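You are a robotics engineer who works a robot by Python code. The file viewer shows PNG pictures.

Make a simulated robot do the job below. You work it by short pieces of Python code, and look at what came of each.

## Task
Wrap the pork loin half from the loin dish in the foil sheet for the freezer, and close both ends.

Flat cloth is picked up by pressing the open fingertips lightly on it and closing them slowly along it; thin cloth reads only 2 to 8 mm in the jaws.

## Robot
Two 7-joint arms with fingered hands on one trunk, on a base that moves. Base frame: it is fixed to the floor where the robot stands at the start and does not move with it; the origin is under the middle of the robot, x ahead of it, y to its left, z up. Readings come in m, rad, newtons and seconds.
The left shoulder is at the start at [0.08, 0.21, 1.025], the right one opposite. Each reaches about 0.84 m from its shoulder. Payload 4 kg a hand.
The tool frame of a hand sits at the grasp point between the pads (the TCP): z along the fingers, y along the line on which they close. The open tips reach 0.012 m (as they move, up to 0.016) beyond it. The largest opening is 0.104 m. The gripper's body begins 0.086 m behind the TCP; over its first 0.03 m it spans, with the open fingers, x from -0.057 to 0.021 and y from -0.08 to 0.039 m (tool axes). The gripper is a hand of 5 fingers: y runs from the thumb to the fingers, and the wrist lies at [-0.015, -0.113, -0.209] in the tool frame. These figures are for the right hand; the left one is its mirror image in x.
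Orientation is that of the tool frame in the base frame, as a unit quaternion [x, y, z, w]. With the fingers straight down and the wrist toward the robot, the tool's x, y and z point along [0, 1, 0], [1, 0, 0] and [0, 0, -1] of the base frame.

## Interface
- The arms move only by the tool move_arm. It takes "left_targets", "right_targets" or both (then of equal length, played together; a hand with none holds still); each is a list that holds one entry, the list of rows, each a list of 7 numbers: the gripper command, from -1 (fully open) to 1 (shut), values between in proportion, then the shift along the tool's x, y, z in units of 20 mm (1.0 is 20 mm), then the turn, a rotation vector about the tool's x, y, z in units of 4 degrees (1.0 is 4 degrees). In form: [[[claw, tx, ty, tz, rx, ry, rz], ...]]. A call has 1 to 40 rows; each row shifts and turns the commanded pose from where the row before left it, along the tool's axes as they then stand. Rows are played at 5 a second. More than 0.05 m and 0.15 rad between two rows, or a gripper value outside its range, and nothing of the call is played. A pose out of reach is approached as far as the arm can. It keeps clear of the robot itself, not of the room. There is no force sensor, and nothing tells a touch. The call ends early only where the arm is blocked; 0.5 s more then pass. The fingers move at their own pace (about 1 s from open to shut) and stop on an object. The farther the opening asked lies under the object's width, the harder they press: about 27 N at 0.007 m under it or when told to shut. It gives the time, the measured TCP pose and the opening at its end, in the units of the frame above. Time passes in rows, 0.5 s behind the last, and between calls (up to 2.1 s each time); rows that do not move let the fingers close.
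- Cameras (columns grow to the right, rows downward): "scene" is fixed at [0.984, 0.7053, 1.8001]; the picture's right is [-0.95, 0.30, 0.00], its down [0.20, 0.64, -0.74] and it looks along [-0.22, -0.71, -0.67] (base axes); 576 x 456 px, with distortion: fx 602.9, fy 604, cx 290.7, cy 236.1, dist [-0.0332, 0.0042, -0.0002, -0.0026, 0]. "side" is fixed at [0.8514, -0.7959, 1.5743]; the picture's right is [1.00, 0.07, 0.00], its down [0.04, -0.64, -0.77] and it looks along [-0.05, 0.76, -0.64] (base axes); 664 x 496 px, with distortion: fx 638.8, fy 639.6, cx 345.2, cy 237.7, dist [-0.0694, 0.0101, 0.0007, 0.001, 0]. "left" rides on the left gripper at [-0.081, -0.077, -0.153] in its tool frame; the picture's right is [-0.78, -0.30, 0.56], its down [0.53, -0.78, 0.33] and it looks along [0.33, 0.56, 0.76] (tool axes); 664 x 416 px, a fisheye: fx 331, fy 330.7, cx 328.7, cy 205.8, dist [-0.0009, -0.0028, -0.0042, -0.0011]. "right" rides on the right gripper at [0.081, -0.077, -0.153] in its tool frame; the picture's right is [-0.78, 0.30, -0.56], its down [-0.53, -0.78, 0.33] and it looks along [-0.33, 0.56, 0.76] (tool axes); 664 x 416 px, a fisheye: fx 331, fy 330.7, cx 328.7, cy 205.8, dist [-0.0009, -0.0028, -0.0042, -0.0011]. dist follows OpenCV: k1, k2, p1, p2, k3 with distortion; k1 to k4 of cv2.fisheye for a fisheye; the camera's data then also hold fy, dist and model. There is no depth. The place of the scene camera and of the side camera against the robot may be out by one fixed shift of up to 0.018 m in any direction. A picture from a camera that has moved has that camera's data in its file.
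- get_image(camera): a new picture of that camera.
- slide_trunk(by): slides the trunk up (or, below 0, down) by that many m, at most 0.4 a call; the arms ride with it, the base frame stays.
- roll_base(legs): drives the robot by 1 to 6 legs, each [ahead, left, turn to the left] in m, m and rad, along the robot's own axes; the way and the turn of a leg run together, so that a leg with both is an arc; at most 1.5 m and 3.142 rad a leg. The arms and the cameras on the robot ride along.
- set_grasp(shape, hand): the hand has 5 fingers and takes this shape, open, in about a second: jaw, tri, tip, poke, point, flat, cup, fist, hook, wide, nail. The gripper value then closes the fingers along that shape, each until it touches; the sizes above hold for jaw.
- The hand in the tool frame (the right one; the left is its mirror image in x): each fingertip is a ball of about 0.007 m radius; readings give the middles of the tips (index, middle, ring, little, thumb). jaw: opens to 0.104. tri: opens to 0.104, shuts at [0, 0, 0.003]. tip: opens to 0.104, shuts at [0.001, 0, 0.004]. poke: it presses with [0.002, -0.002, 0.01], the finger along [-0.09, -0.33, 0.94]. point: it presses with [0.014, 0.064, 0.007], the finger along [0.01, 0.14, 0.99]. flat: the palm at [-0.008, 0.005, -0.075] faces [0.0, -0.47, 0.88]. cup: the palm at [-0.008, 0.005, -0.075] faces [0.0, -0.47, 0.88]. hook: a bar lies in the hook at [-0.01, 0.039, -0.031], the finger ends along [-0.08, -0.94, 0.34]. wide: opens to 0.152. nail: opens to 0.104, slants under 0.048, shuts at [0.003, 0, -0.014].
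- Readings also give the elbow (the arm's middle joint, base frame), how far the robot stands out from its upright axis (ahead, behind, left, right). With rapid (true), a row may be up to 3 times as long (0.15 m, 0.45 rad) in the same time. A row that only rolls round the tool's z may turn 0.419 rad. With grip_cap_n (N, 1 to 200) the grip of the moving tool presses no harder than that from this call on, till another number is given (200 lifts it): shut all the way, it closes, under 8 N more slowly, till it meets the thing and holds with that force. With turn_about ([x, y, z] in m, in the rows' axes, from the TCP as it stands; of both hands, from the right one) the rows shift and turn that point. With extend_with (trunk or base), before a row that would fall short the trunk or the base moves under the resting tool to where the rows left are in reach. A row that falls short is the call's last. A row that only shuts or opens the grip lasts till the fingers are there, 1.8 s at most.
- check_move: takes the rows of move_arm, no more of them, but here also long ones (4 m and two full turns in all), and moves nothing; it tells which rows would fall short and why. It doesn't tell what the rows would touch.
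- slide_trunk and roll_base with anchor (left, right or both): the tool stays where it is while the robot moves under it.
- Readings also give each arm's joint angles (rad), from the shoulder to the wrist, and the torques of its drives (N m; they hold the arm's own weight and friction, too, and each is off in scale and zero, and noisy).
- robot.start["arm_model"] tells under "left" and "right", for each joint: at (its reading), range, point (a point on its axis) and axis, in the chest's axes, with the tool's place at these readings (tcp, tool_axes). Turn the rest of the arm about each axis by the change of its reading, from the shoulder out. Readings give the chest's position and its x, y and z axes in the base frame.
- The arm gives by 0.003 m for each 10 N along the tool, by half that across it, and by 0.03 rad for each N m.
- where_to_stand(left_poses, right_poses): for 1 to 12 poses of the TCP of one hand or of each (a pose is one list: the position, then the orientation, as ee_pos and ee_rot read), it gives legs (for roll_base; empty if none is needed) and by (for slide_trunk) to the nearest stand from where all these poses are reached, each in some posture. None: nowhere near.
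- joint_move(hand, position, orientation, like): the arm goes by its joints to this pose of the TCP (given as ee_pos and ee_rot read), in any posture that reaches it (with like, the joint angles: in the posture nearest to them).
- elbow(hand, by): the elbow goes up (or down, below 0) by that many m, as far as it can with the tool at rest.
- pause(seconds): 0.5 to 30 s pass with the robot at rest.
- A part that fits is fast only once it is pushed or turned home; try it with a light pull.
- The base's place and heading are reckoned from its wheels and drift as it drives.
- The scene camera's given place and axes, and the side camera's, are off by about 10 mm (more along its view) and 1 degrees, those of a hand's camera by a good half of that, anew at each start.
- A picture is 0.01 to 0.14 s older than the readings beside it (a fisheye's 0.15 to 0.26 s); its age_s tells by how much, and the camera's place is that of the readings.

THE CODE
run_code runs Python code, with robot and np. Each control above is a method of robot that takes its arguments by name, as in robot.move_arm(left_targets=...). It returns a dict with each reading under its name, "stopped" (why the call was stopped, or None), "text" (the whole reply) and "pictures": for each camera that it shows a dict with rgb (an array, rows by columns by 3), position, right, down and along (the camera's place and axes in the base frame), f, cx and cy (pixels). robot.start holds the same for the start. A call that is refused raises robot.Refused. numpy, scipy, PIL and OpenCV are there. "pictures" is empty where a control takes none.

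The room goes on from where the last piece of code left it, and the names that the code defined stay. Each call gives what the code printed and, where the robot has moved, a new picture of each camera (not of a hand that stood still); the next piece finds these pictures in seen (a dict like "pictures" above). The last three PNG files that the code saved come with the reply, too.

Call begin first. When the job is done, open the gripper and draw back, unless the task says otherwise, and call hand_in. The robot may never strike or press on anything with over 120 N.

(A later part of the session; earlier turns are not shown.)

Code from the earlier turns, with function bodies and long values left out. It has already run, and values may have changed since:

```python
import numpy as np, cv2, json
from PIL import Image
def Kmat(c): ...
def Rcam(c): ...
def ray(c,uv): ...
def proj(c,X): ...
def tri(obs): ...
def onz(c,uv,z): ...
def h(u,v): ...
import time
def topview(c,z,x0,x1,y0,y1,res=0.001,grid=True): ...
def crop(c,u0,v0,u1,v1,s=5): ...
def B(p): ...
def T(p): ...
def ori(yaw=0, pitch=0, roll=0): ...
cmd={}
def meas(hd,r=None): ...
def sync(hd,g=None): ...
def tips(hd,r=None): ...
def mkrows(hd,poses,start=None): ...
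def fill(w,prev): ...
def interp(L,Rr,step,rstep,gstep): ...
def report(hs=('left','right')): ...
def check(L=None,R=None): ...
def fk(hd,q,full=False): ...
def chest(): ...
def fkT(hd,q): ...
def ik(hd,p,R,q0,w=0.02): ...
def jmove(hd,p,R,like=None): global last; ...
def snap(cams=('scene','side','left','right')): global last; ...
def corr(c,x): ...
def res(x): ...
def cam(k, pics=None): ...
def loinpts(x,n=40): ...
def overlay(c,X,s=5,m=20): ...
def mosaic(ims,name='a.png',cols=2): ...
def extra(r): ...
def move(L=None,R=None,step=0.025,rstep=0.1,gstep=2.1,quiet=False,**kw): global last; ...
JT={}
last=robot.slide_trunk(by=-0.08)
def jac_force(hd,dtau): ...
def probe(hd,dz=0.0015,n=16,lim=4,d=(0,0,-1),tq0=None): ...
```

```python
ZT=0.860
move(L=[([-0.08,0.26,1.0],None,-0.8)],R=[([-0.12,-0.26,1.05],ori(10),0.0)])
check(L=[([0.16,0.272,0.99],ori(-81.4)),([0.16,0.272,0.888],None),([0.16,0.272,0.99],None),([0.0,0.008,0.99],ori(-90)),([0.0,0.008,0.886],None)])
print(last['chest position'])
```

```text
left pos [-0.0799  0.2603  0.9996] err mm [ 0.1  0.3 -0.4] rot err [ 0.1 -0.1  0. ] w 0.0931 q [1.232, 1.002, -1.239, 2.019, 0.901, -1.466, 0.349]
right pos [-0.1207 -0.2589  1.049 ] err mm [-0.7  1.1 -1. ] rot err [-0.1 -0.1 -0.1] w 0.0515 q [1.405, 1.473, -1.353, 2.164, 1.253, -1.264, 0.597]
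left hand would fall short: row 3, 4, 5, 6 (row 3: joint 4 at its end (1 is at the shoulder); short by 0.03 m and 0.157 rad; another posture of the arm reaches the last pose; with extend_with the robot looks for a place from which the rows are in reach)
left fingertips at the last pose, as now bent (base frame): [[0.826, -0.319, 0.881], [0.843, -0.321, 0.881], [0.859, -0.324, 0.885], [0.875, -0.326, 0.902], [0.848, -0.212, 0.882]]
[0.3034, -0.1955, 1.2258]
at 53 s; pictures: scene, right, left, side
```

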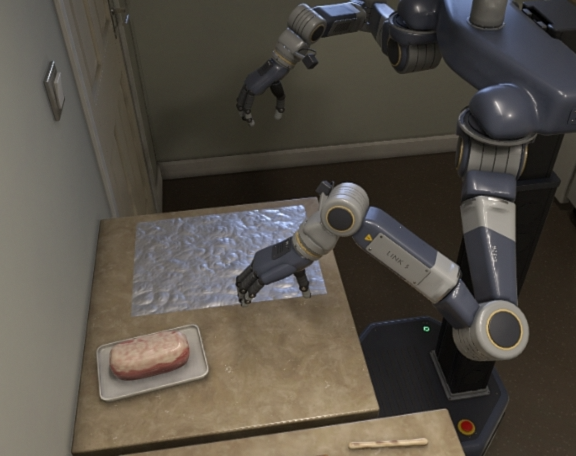

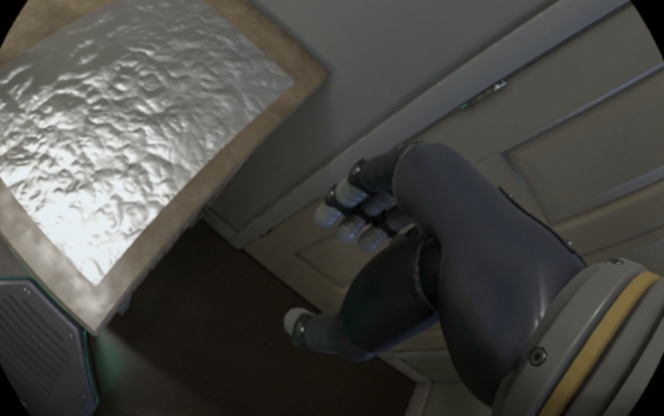

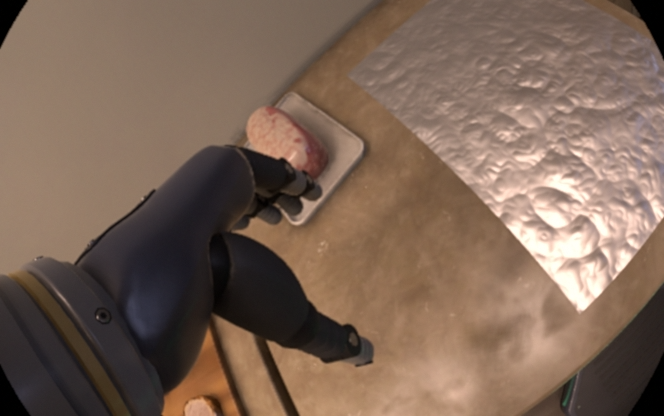

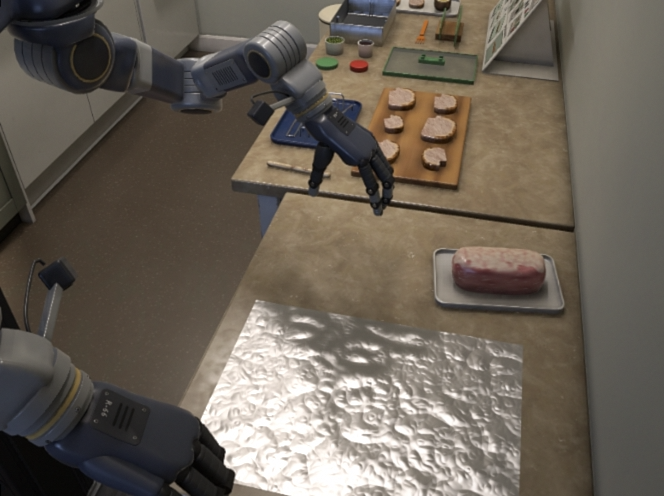

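```python
last=robot.slide_trunk(by=-0.05,anchor='both'); sync('left');sync('right')
RG=ori(-81.4,0,15)
check(L=[([0.155,0.272,0.97],RG),([0.157,0.272,0.886],None),([0.157,0.272,0.99],None),([0.0,0.008,0.99],ori(-90,0,15)),([0.0,0.008,0.886],None)])
for z in (0.97,0.886):
    q,e=ik('left',np.array([0.157,0.272,z]),RG,np.array(last['left_joint angles']),0.005);print(q,e)
```

```text
every row is in reach
left fingertips at the last pose, as now bent (base frame): [[0.826, -0.321, 0.88], [0.843, -0.322, 0.884], [0.857, -0.325, 0.892], [0.868, -0.326, 0.913], [0.848, -0.214, 0.882]]
[ 0.3859  1.4776 -0.7829  0.2791  1.4422 -1.4711 -1.6984] 0.0003330642805606219
[ 0.3506  1.3704 -0.7706  0.1789  1.4344 -1.3557 -1.8382] 0.00045562042090565837
at 55 s; pictures: scene, side
```

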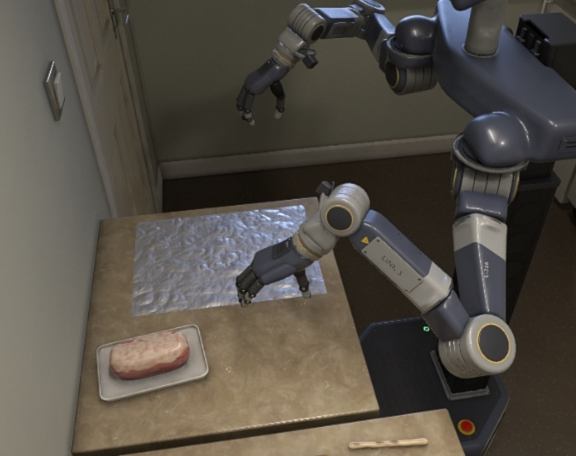

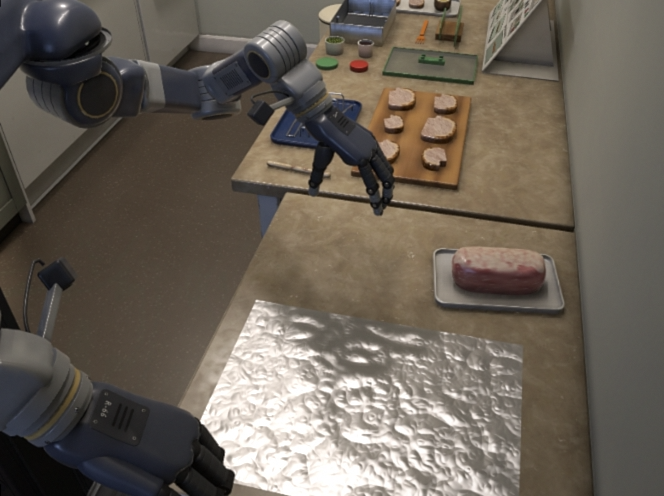

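```python
RG=ori(-81.4,0,20)
move(L=[([0.05,0.272,0.99],ori(-60,0,15),-0.8),([0.15,0.272,0.955],RG)])
print(tips('left'))
```

```text
left pos [0.1505 0.2708 0.9531] err mm [ 0.5 -1.2 -1.9] rot err [-0.   0.3 -0.1] w 0.0931 q [0.536, 1.372, -0.965, 0.586, 1.581, -1.358, -1.623]
[[0.154  0.2168 0.9474]
 [0.1701 0.2198 0.9528]
 [0.1847 0.2213 0.9626]
 [0.1924 0.2237 0.9834]
 [0.1439 0.3253 0.9505]]
at 58 s; pictures: scene, left, side
```

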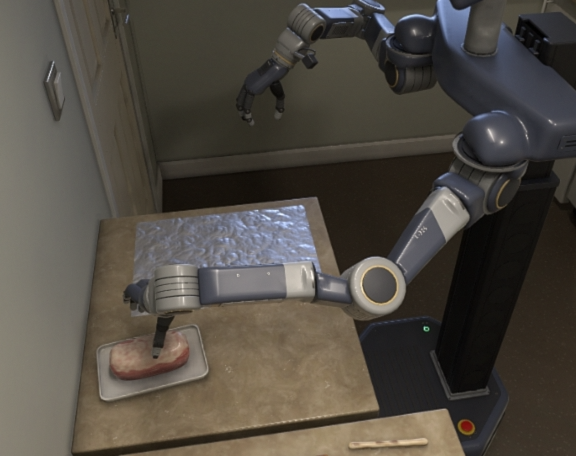

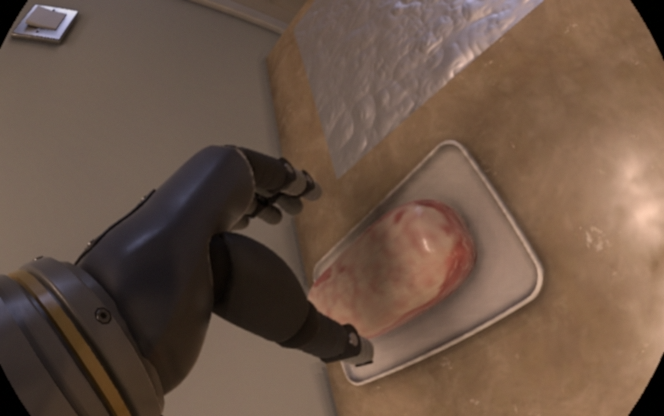

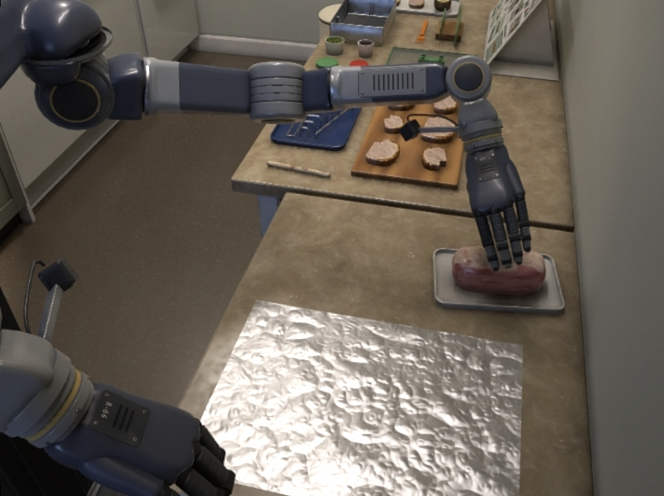

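```python
move(L=[([0.159,0.273,0.93],None),([0.159,0.273,0.889],None)],step=0.012)
tq_free=np.array(last['left_joint torques'])
move(L=[(None,None,-0.4),(None,None,1.0),(None,None,1.0)],grip_cap_n=16)
print(tips('left'))
move(L=[([0.159,0.273,0.93],None)],step=0.008)
print(jac_force('left',np.array(last['left_joint torques'])-tq_free))
```

```text
left pos [0.159  0.272  0.8868] err mm [ 0.  -1.  -2.2] rot err [ 0.1  0.2 -0.1] w 0.0931 q [0.471, 1.292, -0.939, 0.436, 1.559, -1.271, -1.772]
left pos [0.1594 0.2736 0.8855] err mm [ 0.4  0.6 -3.5] rot err [ 0.1  0.3 -0.1] w 0.0644 q [0.473, 1.292, -0.939, 0.438, 1.557, -1.272, -1.772]
[[0.162  0.2334 0.879 ]
 [0.1762 0.2347 0.8852]
 [0.1909 0.2394 0.8951]
 [0.2008 0.2414 0.9107]
 [0.1537 0.312  0.8822]]
left pos [0.1591 0.2727 0.9276] err mm [ 0.1 -0.3 -2.4] rot err [0.1 0.3 0. ] w 0.0639 q [0.499, 1.353, -0.965, 0.496, 1.583, -1.321, -1.695]
[-0.7815 -0.3437 -4.4404]
at 64 s; pictures: scene, left, side
```

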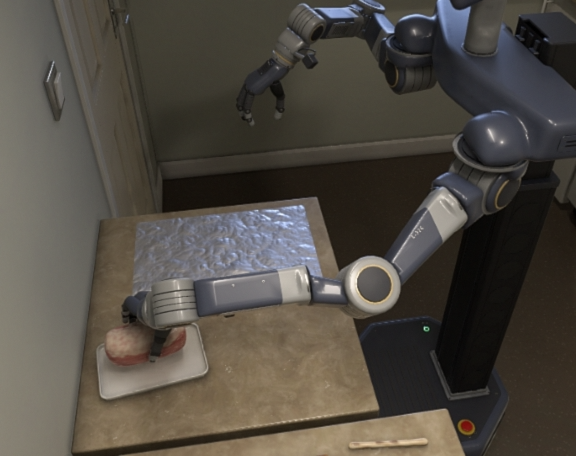

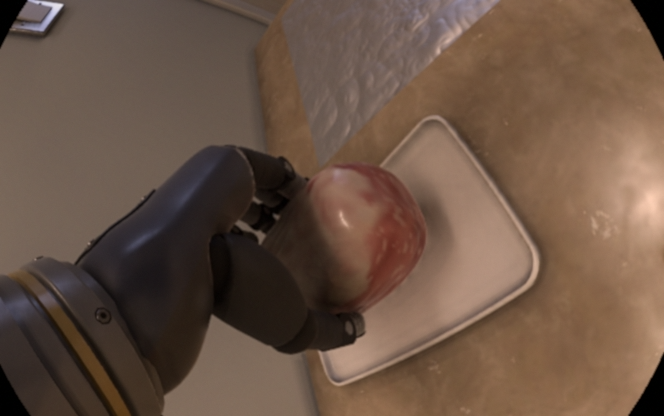

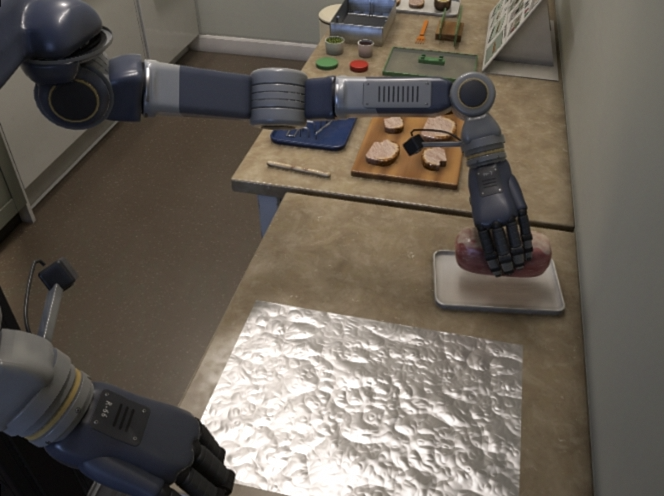

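```python
RP=ori(-90,0,20)
move(L=[([0.12,0.23,0.945],None),([0.0,0.03,0.945],RP),([-0.001,0.007,0.90],RP)],step=0.015)
def loin_at(u,v,z=0.8915,yaw=0): return loinpts(np.r_[u,v,z,0.0705,0.0325,0.030,yaw,0.45,0.6])
pics=snap()
mosaic([overlay(cam(k,pics),loin_at(0.002,0.007,0.904),4,30) for k in ('scene','side','right')],'l2.png',cols=3)
```

```text
left pos [-0.0013  0.0061  0.8992] err mm [-0.3 -0.9 -0.8] rot err [ 0.5  0.3 -0.3] w 0.0647 q [0.476, 1.077, -1.243, 1.47, 1.253, -1.124, -0.876]
at 69 s; pictures: scene, left, side
```

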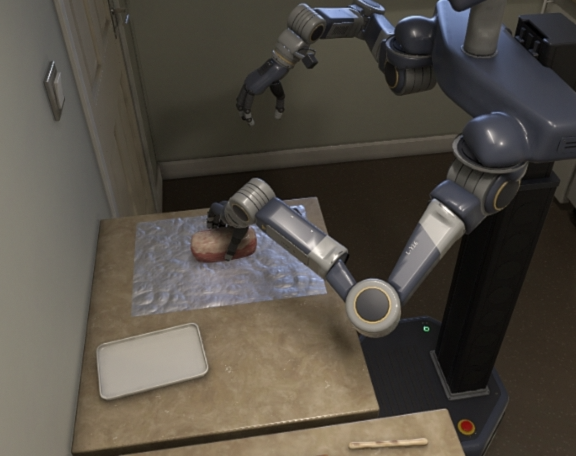

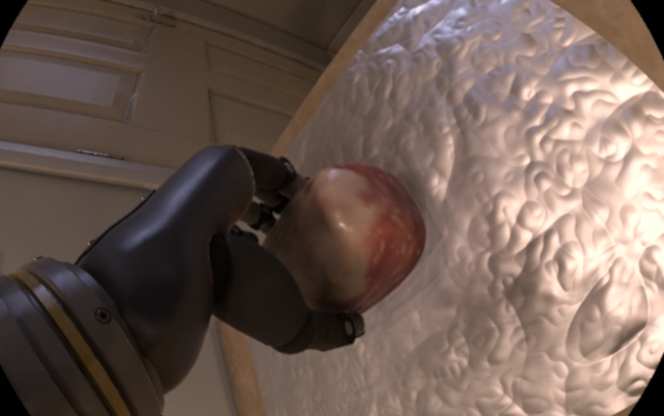

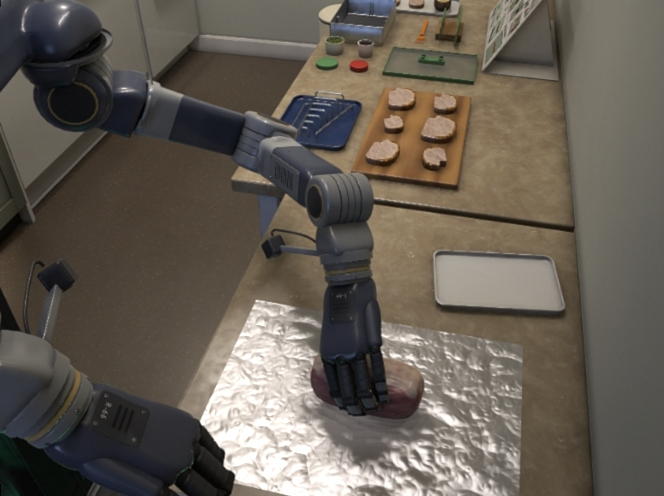

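```python
move(L=[([-0.001,0.007,0.891],None)],step=0.005)
probe('left',dz=0.002,n=6,lim=4)
move(L=[(None,None,-0.3),(None,None,-0.7),(None,None,-0.7)],gstep=0.3)
move(L=[([-0.012,0.007,0.97],None),([-0.02,0.15,0.99],None,-0.2)])
pics=snap()
mosaic([overlay(cam(k,pics),loin_at(0.002,0.007),4,30) for k in ('scene','side','right','left')],'l3.png',cols=2)
Image.open('l3.png').save('l3b.png')
```

```text
left pos [-0.0017  0.0056  0.8898] err mm [-0.7 -1.4 -1.2] rot err [ 0.4  0.3 -0.3] w 0.0644 q [0.482, 1.056, -1.251, 1.464, 1.241, -1.11, -0.887]
[-0.001  0.007  0.889] dev [-1.3 -2.3 -0.3] tipz [0.8827 0.8882 0.8978 0.9137 0.8857] F [-0. -0. -0.]
[-0.001  0.007  0.887] dev [-0.4  0.4 -0.1] tipz [0.8809 0.8864 0.896  0.9119 0.8839] F [-0.3  0.3  0.4]
[-0.001  0.007  0.885] dev [-1.3 -1.9 -1.7] tipz [0.8773 0.8828 0.8924 0.9083 0.8803] F [-0.4  0.2  1.3]
[-0.001  0.007  0.883] dev [-0.6 -1.5 -1.7] tipz [0.8754 0.881  0.8906 0.9066 0.8782] F [-0.4  0.8  2.3]
[-0.001  0.007  0.881] dev [-2.  -1.1  0.7] tipz [0.8762 0.8814 0.891  0.907  0.8786] F [-0.8  0.1  5.5]
left pos [-0.0019  0.007   0.8797] err mm [-0.9 -0.  -1.3] rot err [ 0.1  0.3 -0.1] w 0.0882 q [0.489, 1.038, -1.274, 1.454, 1.236, -1.082, -0.904]
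left pos [-0.0219  0.1481  0.9895] err mm [-1.9 -1.9 -0.5] rot err [ 0.   0.2 -0.2] w 0.0621 q [0.824, 1.187, -1.07, 1.607, 1.524, -1.422, -1.047]
at 78 s; pictures: scene, left, side, l3.png, l3b.png
```

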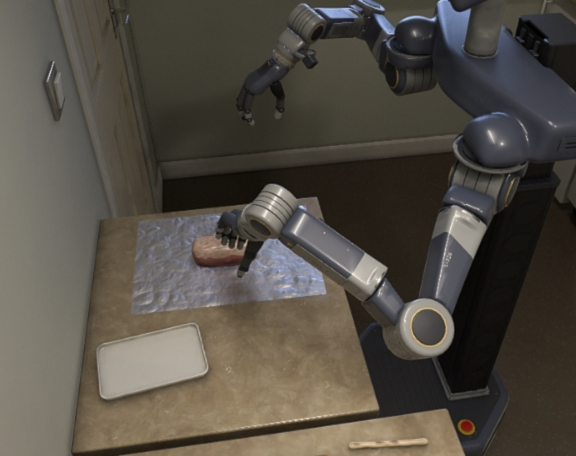

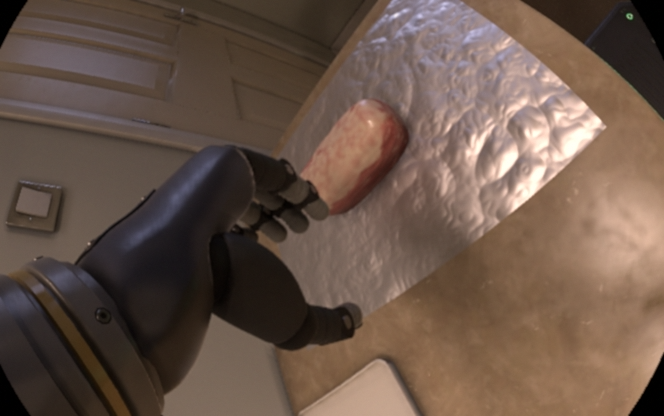

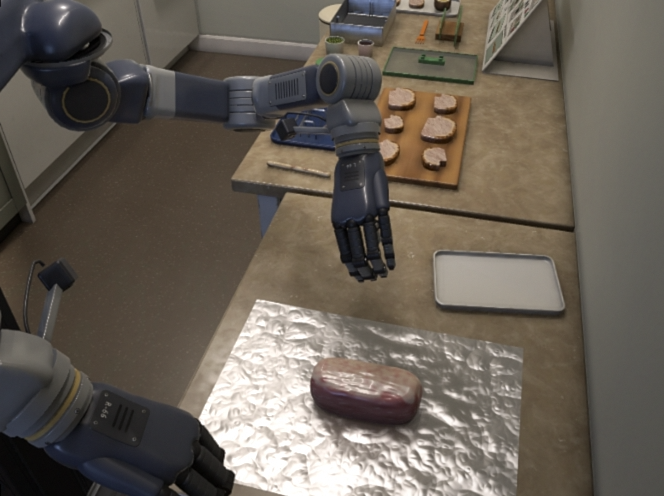

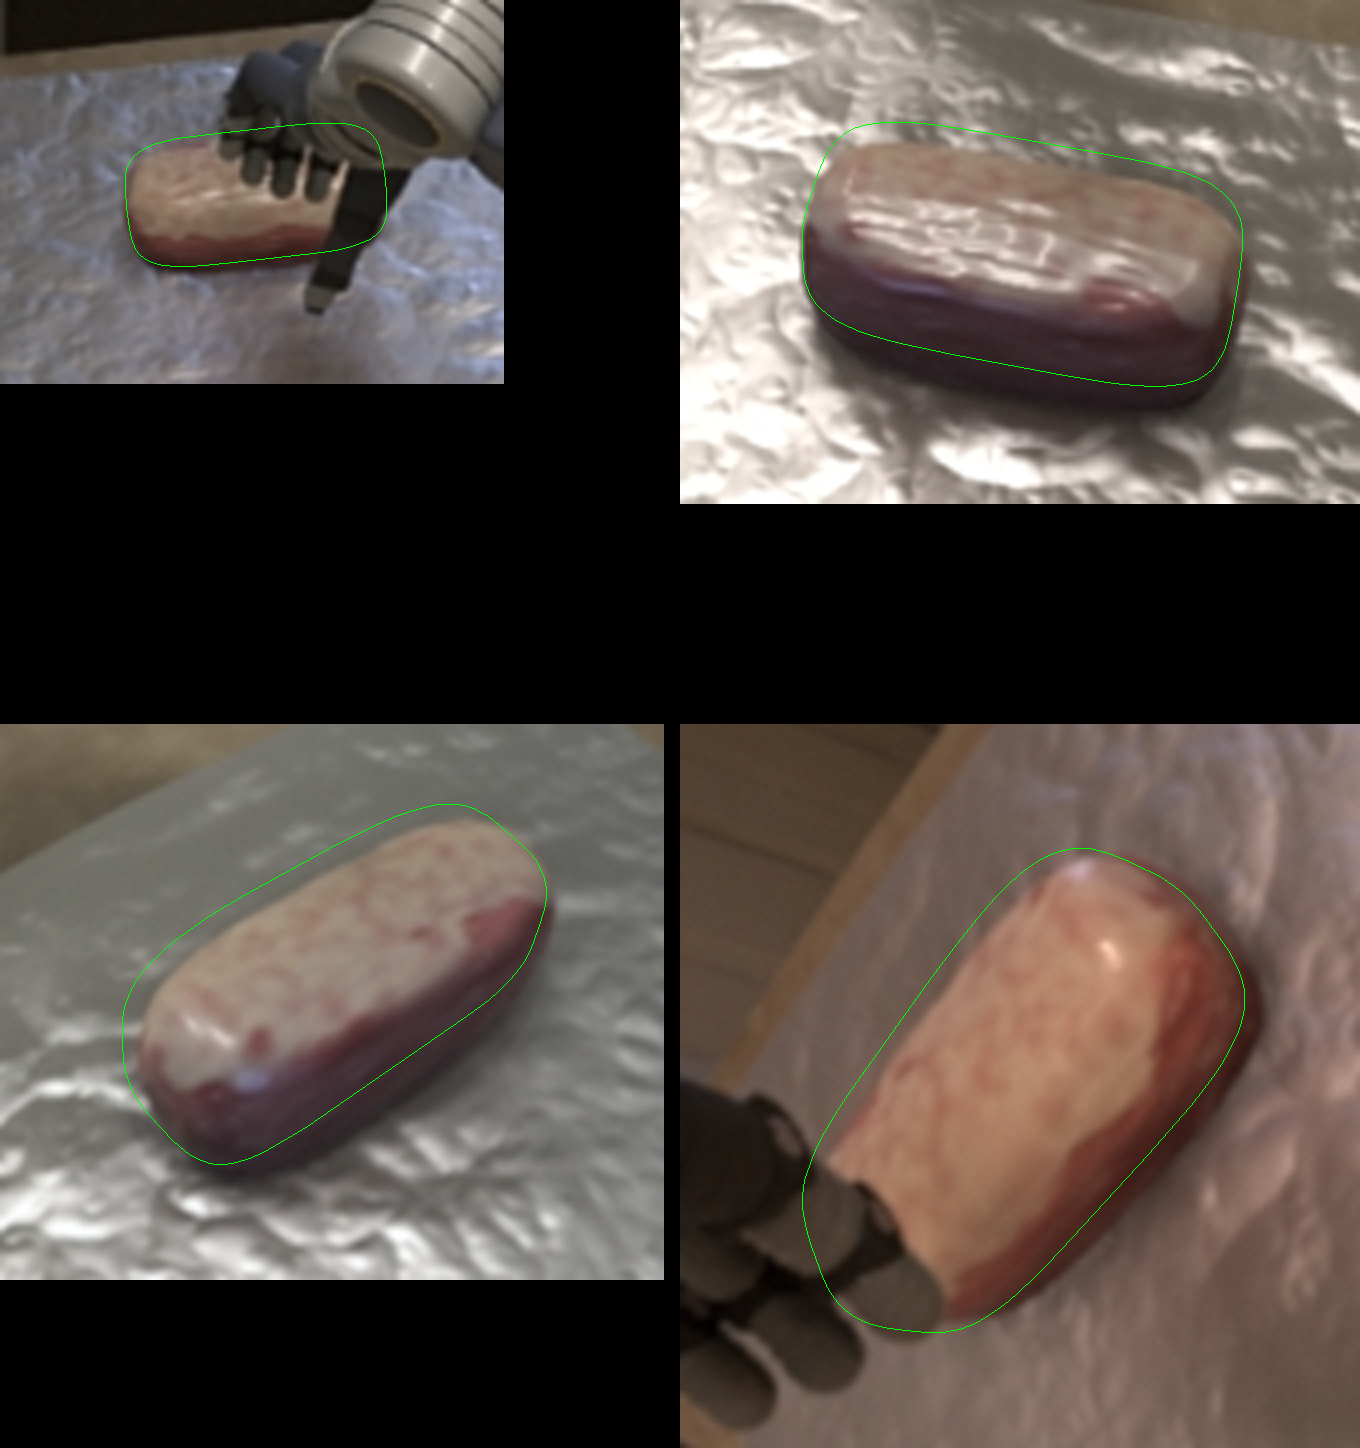

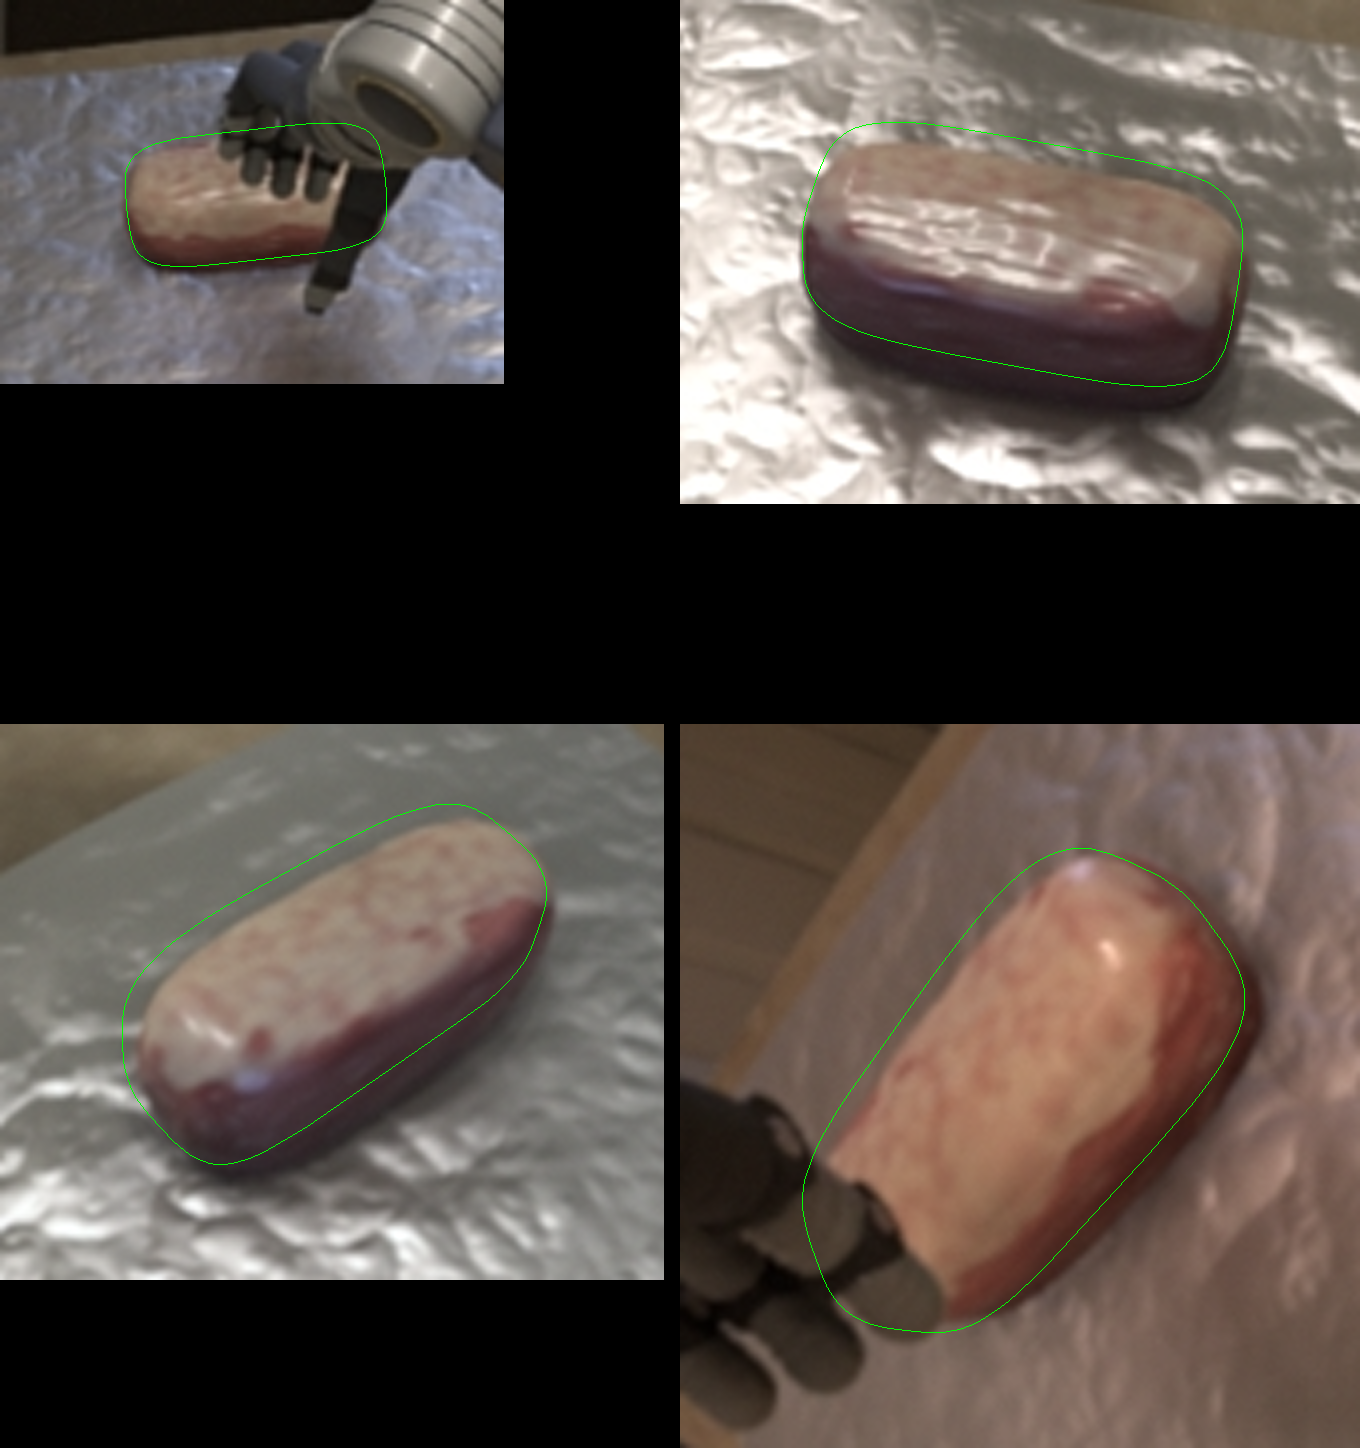

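```python
def show(ims,name,cols=2):
    mosaic(ims,name,cols); time.sleep(0.3)
def draw(c,lines,box=None,s=2,col=(0,255,0)):
    H,W=c['rgb'].shape[:2]; u0,v0,u1,v1=box or (0,0,W,H)
    im=crop(c,u0,v0,u1,v1,s).copy()
    for L in lines:
        L=np.array(L,float)
        if L.ndim==1:
            uv=(proj(c,L)[0]-[u0,v0]+.5)*s; cv2.circle(im,tuple(int(a) for a in uv),2,(255,0,0),-1); continue
        X=np.vstack([np.linspace(L[i],L[i+1],20) for i in range(len(L)-1)])
        uv=(proj(c,X)-[u0,v0]+.5)*s; cv2.polylines(im,[uv.astype(np.int32)],False,col,1)
    return im
F0=[[-0.2003,0.1506,0.861],[0.2062,0.1483,0.861],[0.2044,-0.147,0.861],[-0.2006,-0.1485,0.861],[-0.2003,0.1506,0.861]]
show([draw(cam('scene',pics),[F0],(110,185,350,335),3),draw(cam('side',pics),[F0],(170,280,540,496),2),draw(cam('left',pics),[F0],(240,0,640,340),2),draw(cam('right',pics),[F0],(0,0,340,310),2)],'f1.png')
```

```text
at 78 s; pictures: f1.png
```

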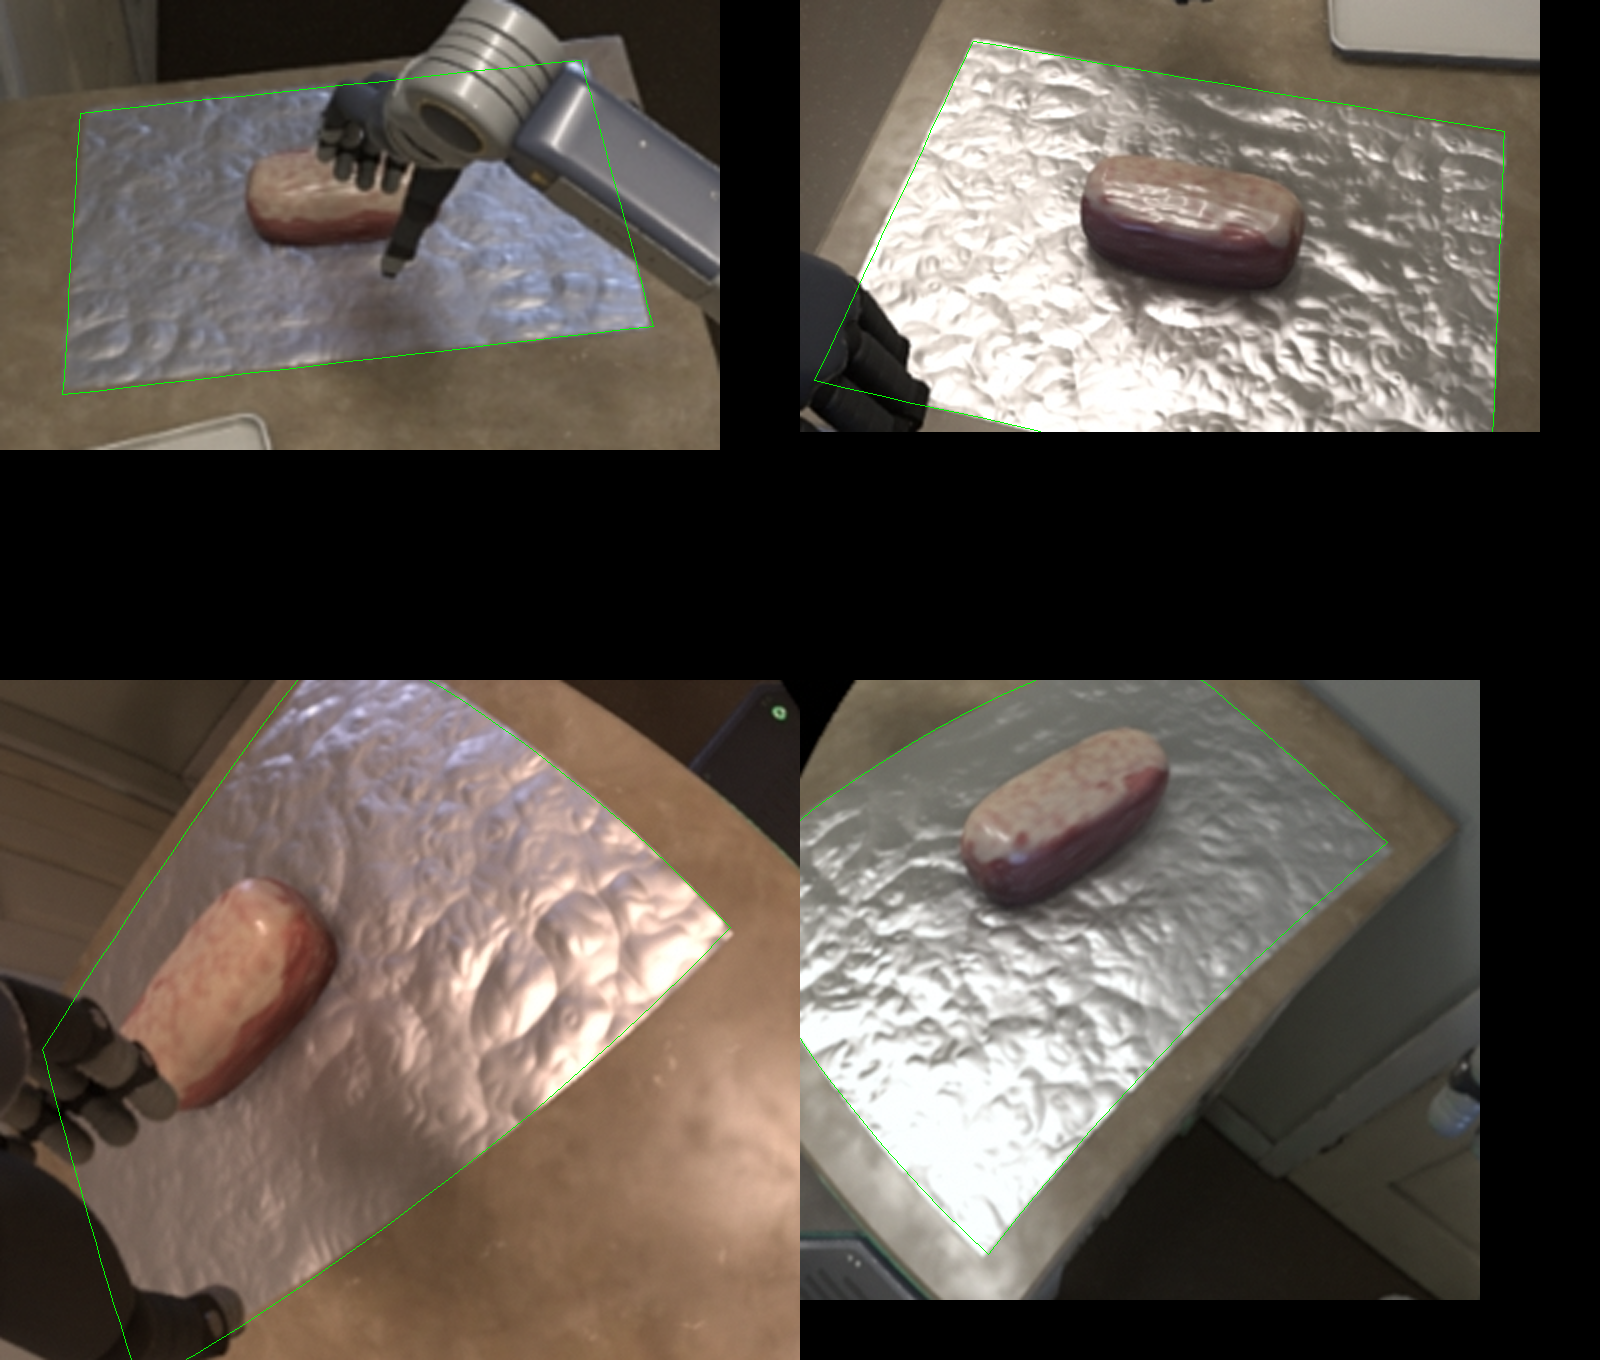

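```python
RL=ori(-90,2,0)
move(L=[([0.0,0.117,0.93],RL,0.2),([0.0,0.117,0.882],None)],step=0.015)
print(tips('left'))
probe('left',dz=0.0015,n=10,lim=3.5)
print(tips('left'))
```

```text
left pos [-0.0019  0.1146  0.8793] err mm [-1.9 -2.4 -2.7] rot err [ 0.   0.3 -0. ] w 0.0427 q [0.583, 1.11, -1.157, 1.14, 1.6, -1.429, -1.159]
[[-0.008   0.0872  0.8764]
 [ 0.0095  0.0861  0.8765]
 [ 0.0261  0.0864  0.8802]
 [ 0.0412  0.0848  0.8914]
 [-0.002   0.1426  0.8748]]
[0.     0.117  0.8805] dev [-1.5 -0.6 -2.3] tipz [0.8753 0.8755 0.8792 0.8905 0.8737] F [-0. -0. -0.]
[0.    0.117 0.879] dev [-0.2  0.4 -2.7] tipz [0.8734 0.8736 0.8773 0.8886 0.8718] F [-0.5  0.6  0.1]
[0.     0.117  0.8775] dev [-0.2 -1.7 -1.7] tipz [0.8729 0.8731 0.8768 0.8881 0.8713] F [-0.5  0.9  0.3]
[0.    0.117 0.876] dev [-0.9 -0.6 -1.5] tipz [0.8716 0.8718 0.8755 0.8868 0.87  ] F [-0.4  0.5  0.2]
[0.     0.117  0.8745] dev [-1.6 -0.9 -1.1] tipz [0.8705 0.8707 0.8744 0.8857 0.8689] F [-0.5  0.9  0.6]
[0.    0.117 0.873] dev [ 0.  -2.3 -0.6] tipz [0.8694 0.8697 0.8734 0.8847 0.8679] F [-0.6  1.   0.9]
[0.     0.117  0.8715] dev [ 0.1 -1.9  0.8] tipz [0.8693 0.8696 0.8734 0.8846 0.8678] F [-0.8  1.   4.5]
[[-0.006   0.0877  0.8693]
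 [ 0.0115  0.0866  0.8696]
 [ 0.0281  0.0869  0.8734]
 [ 0.0431  0.0853  0.8846]
 [-0.      0.1431  0.8678]]
at 84 s; pictures: scene, left, side
```

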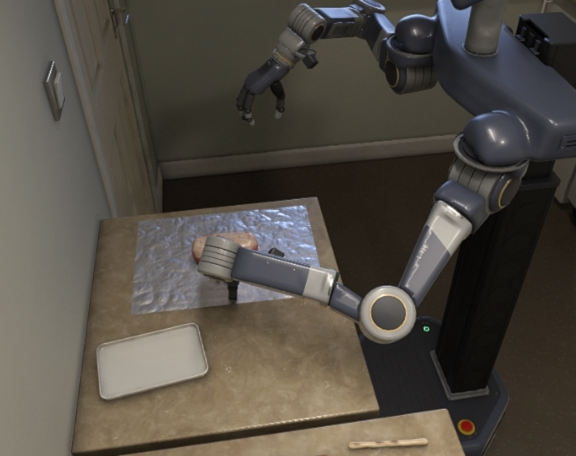

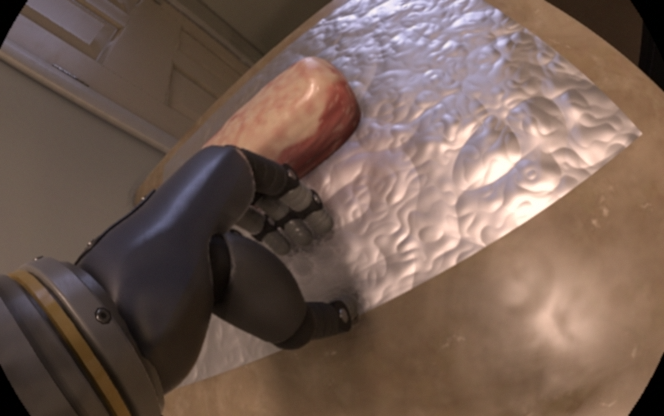

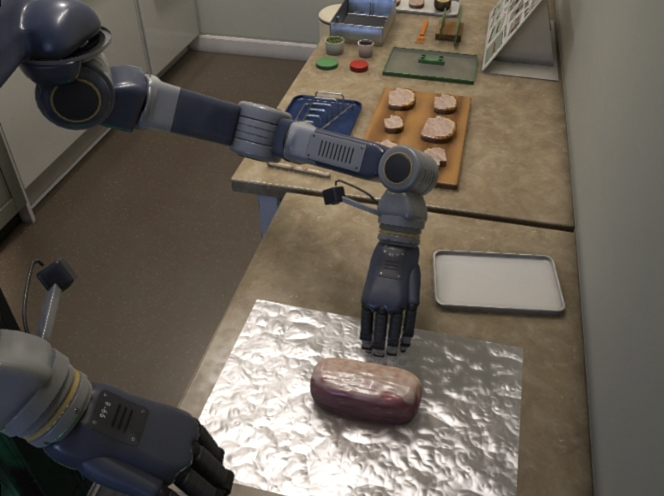

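```python
RL=ori(-90,0.5,0)
move(L=[([0.0,0.117,0.8705],RL,0.2)])
print(tips('left'))
move(L=[([0.0,0.109,0.8705],RL,0.5)],gstep=0.04)
print(tips('left'))
pics=snap(('left','right'))
show([crop(pics['left'],200,120,560,400,3),crop(pics['right'],0,0,300,200,3)],'g1.png')
```

```text
left pos [-0.0017  0.1153  0.8718] err mm [-1.7 -1.7  1.3] rot err [ 0.3 -0.1 -0. ] w 0.0412 q [0.571, 1.108, -1.171, 1.134, 1.569, -1.421, -1.152]
[[-0.0078  0.088   0.868 ]
 [ 0.0097  0.0869  0.8682]
 [ 0.0263  0.0871  0.8721]
 [ 0.0413  0.0852  0.8833]
 [-0.0018  0.1434  0.8682]]
left pos [-0.0006  0.1078  0.8722] err mm [-0.6 -1.2  1.7] rot err [ 0.1 -0.1 -0.1] w 0.0266 q [0.555, 1.107, -1.168, 1.133, 1.567, -1.414, -1.143]
[[-0.0065  0.0868  0.8683]
 [ 0.01    0.0873  0.8686]
 [ 0.0256  0.0874  0.8728]
 [ 0.0422  0.0835  0.884 ]
 [-0.0019  0.1281  0.8696]]
at 86 s; pictures: scene, left, side
```

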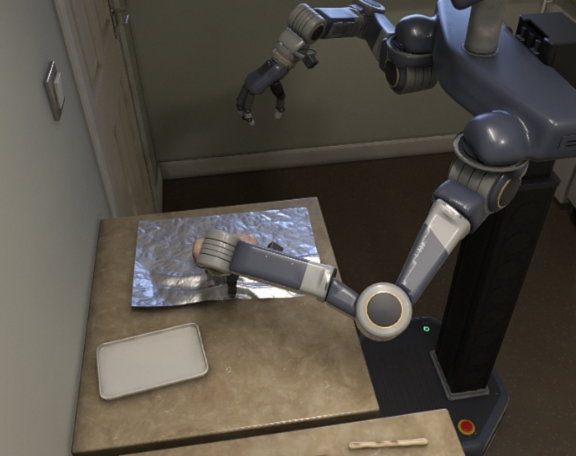

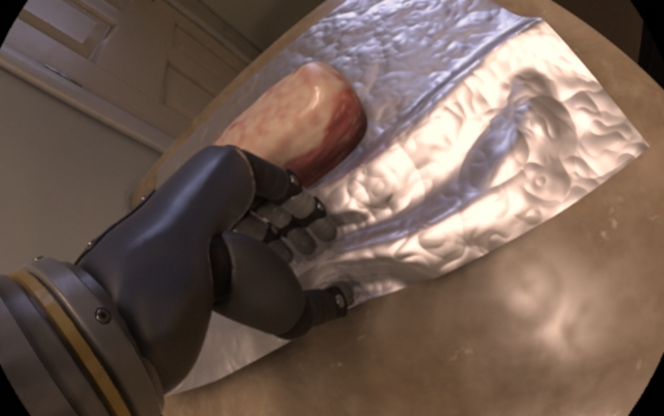

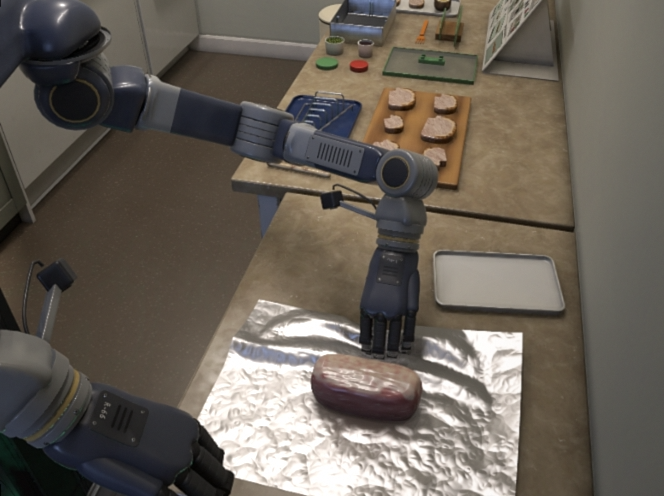

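```python
move(L=[([0.0,0.100,0.8705],RL,0.8),([0.0,0.096,0.871],RL,1.0),(None,None,1.0)],gstep=0.04,grip_cap_n=10)
print(tips('left'))
p1=snap(('left','right'))
move(L=[([0.0,0.092,0.90],RL,1.0)],step=0.005)
pics=snap(('left','right'))
show([crop(p1['left'],200,0,660,400,2),crop(pics['left'],200,0,660,400,2),crop(p1['right'],0,0,300,200,3),crop(pics['right'],0,0,300,200,3)],'g2.png')
print('ok')
```

```text
left pos [-0.0002  0.0964  0.8711] err mm [-0.2  0.4  0.1] rot err [ 0. -0. -0.] w 0.0061 q [0.532, 1.103, -1.166, 1.136, 1.559, -1.4, -1.121]
[[-0.0059  0.0867  0.8683]
 [ 0.0105  0.0893  0.8674]
 [ 0.0269  0.0904  0.8701]
 [ 0.0429  0.0893  0.8835]
 [-0.0013  0.1004  0.8709]]
left pos [-0.0012  0.0917  0.8997] err mm [-1.2 -0.3 -0.3] rot err [ 0.2 -0.  -0. ] w 0.0058 q [0.529, 1.164, -1.162, 1.168, 1.597, -1.422, -1.061]
ok
at 91 s; pictures: scene, left, side, g2.png
```

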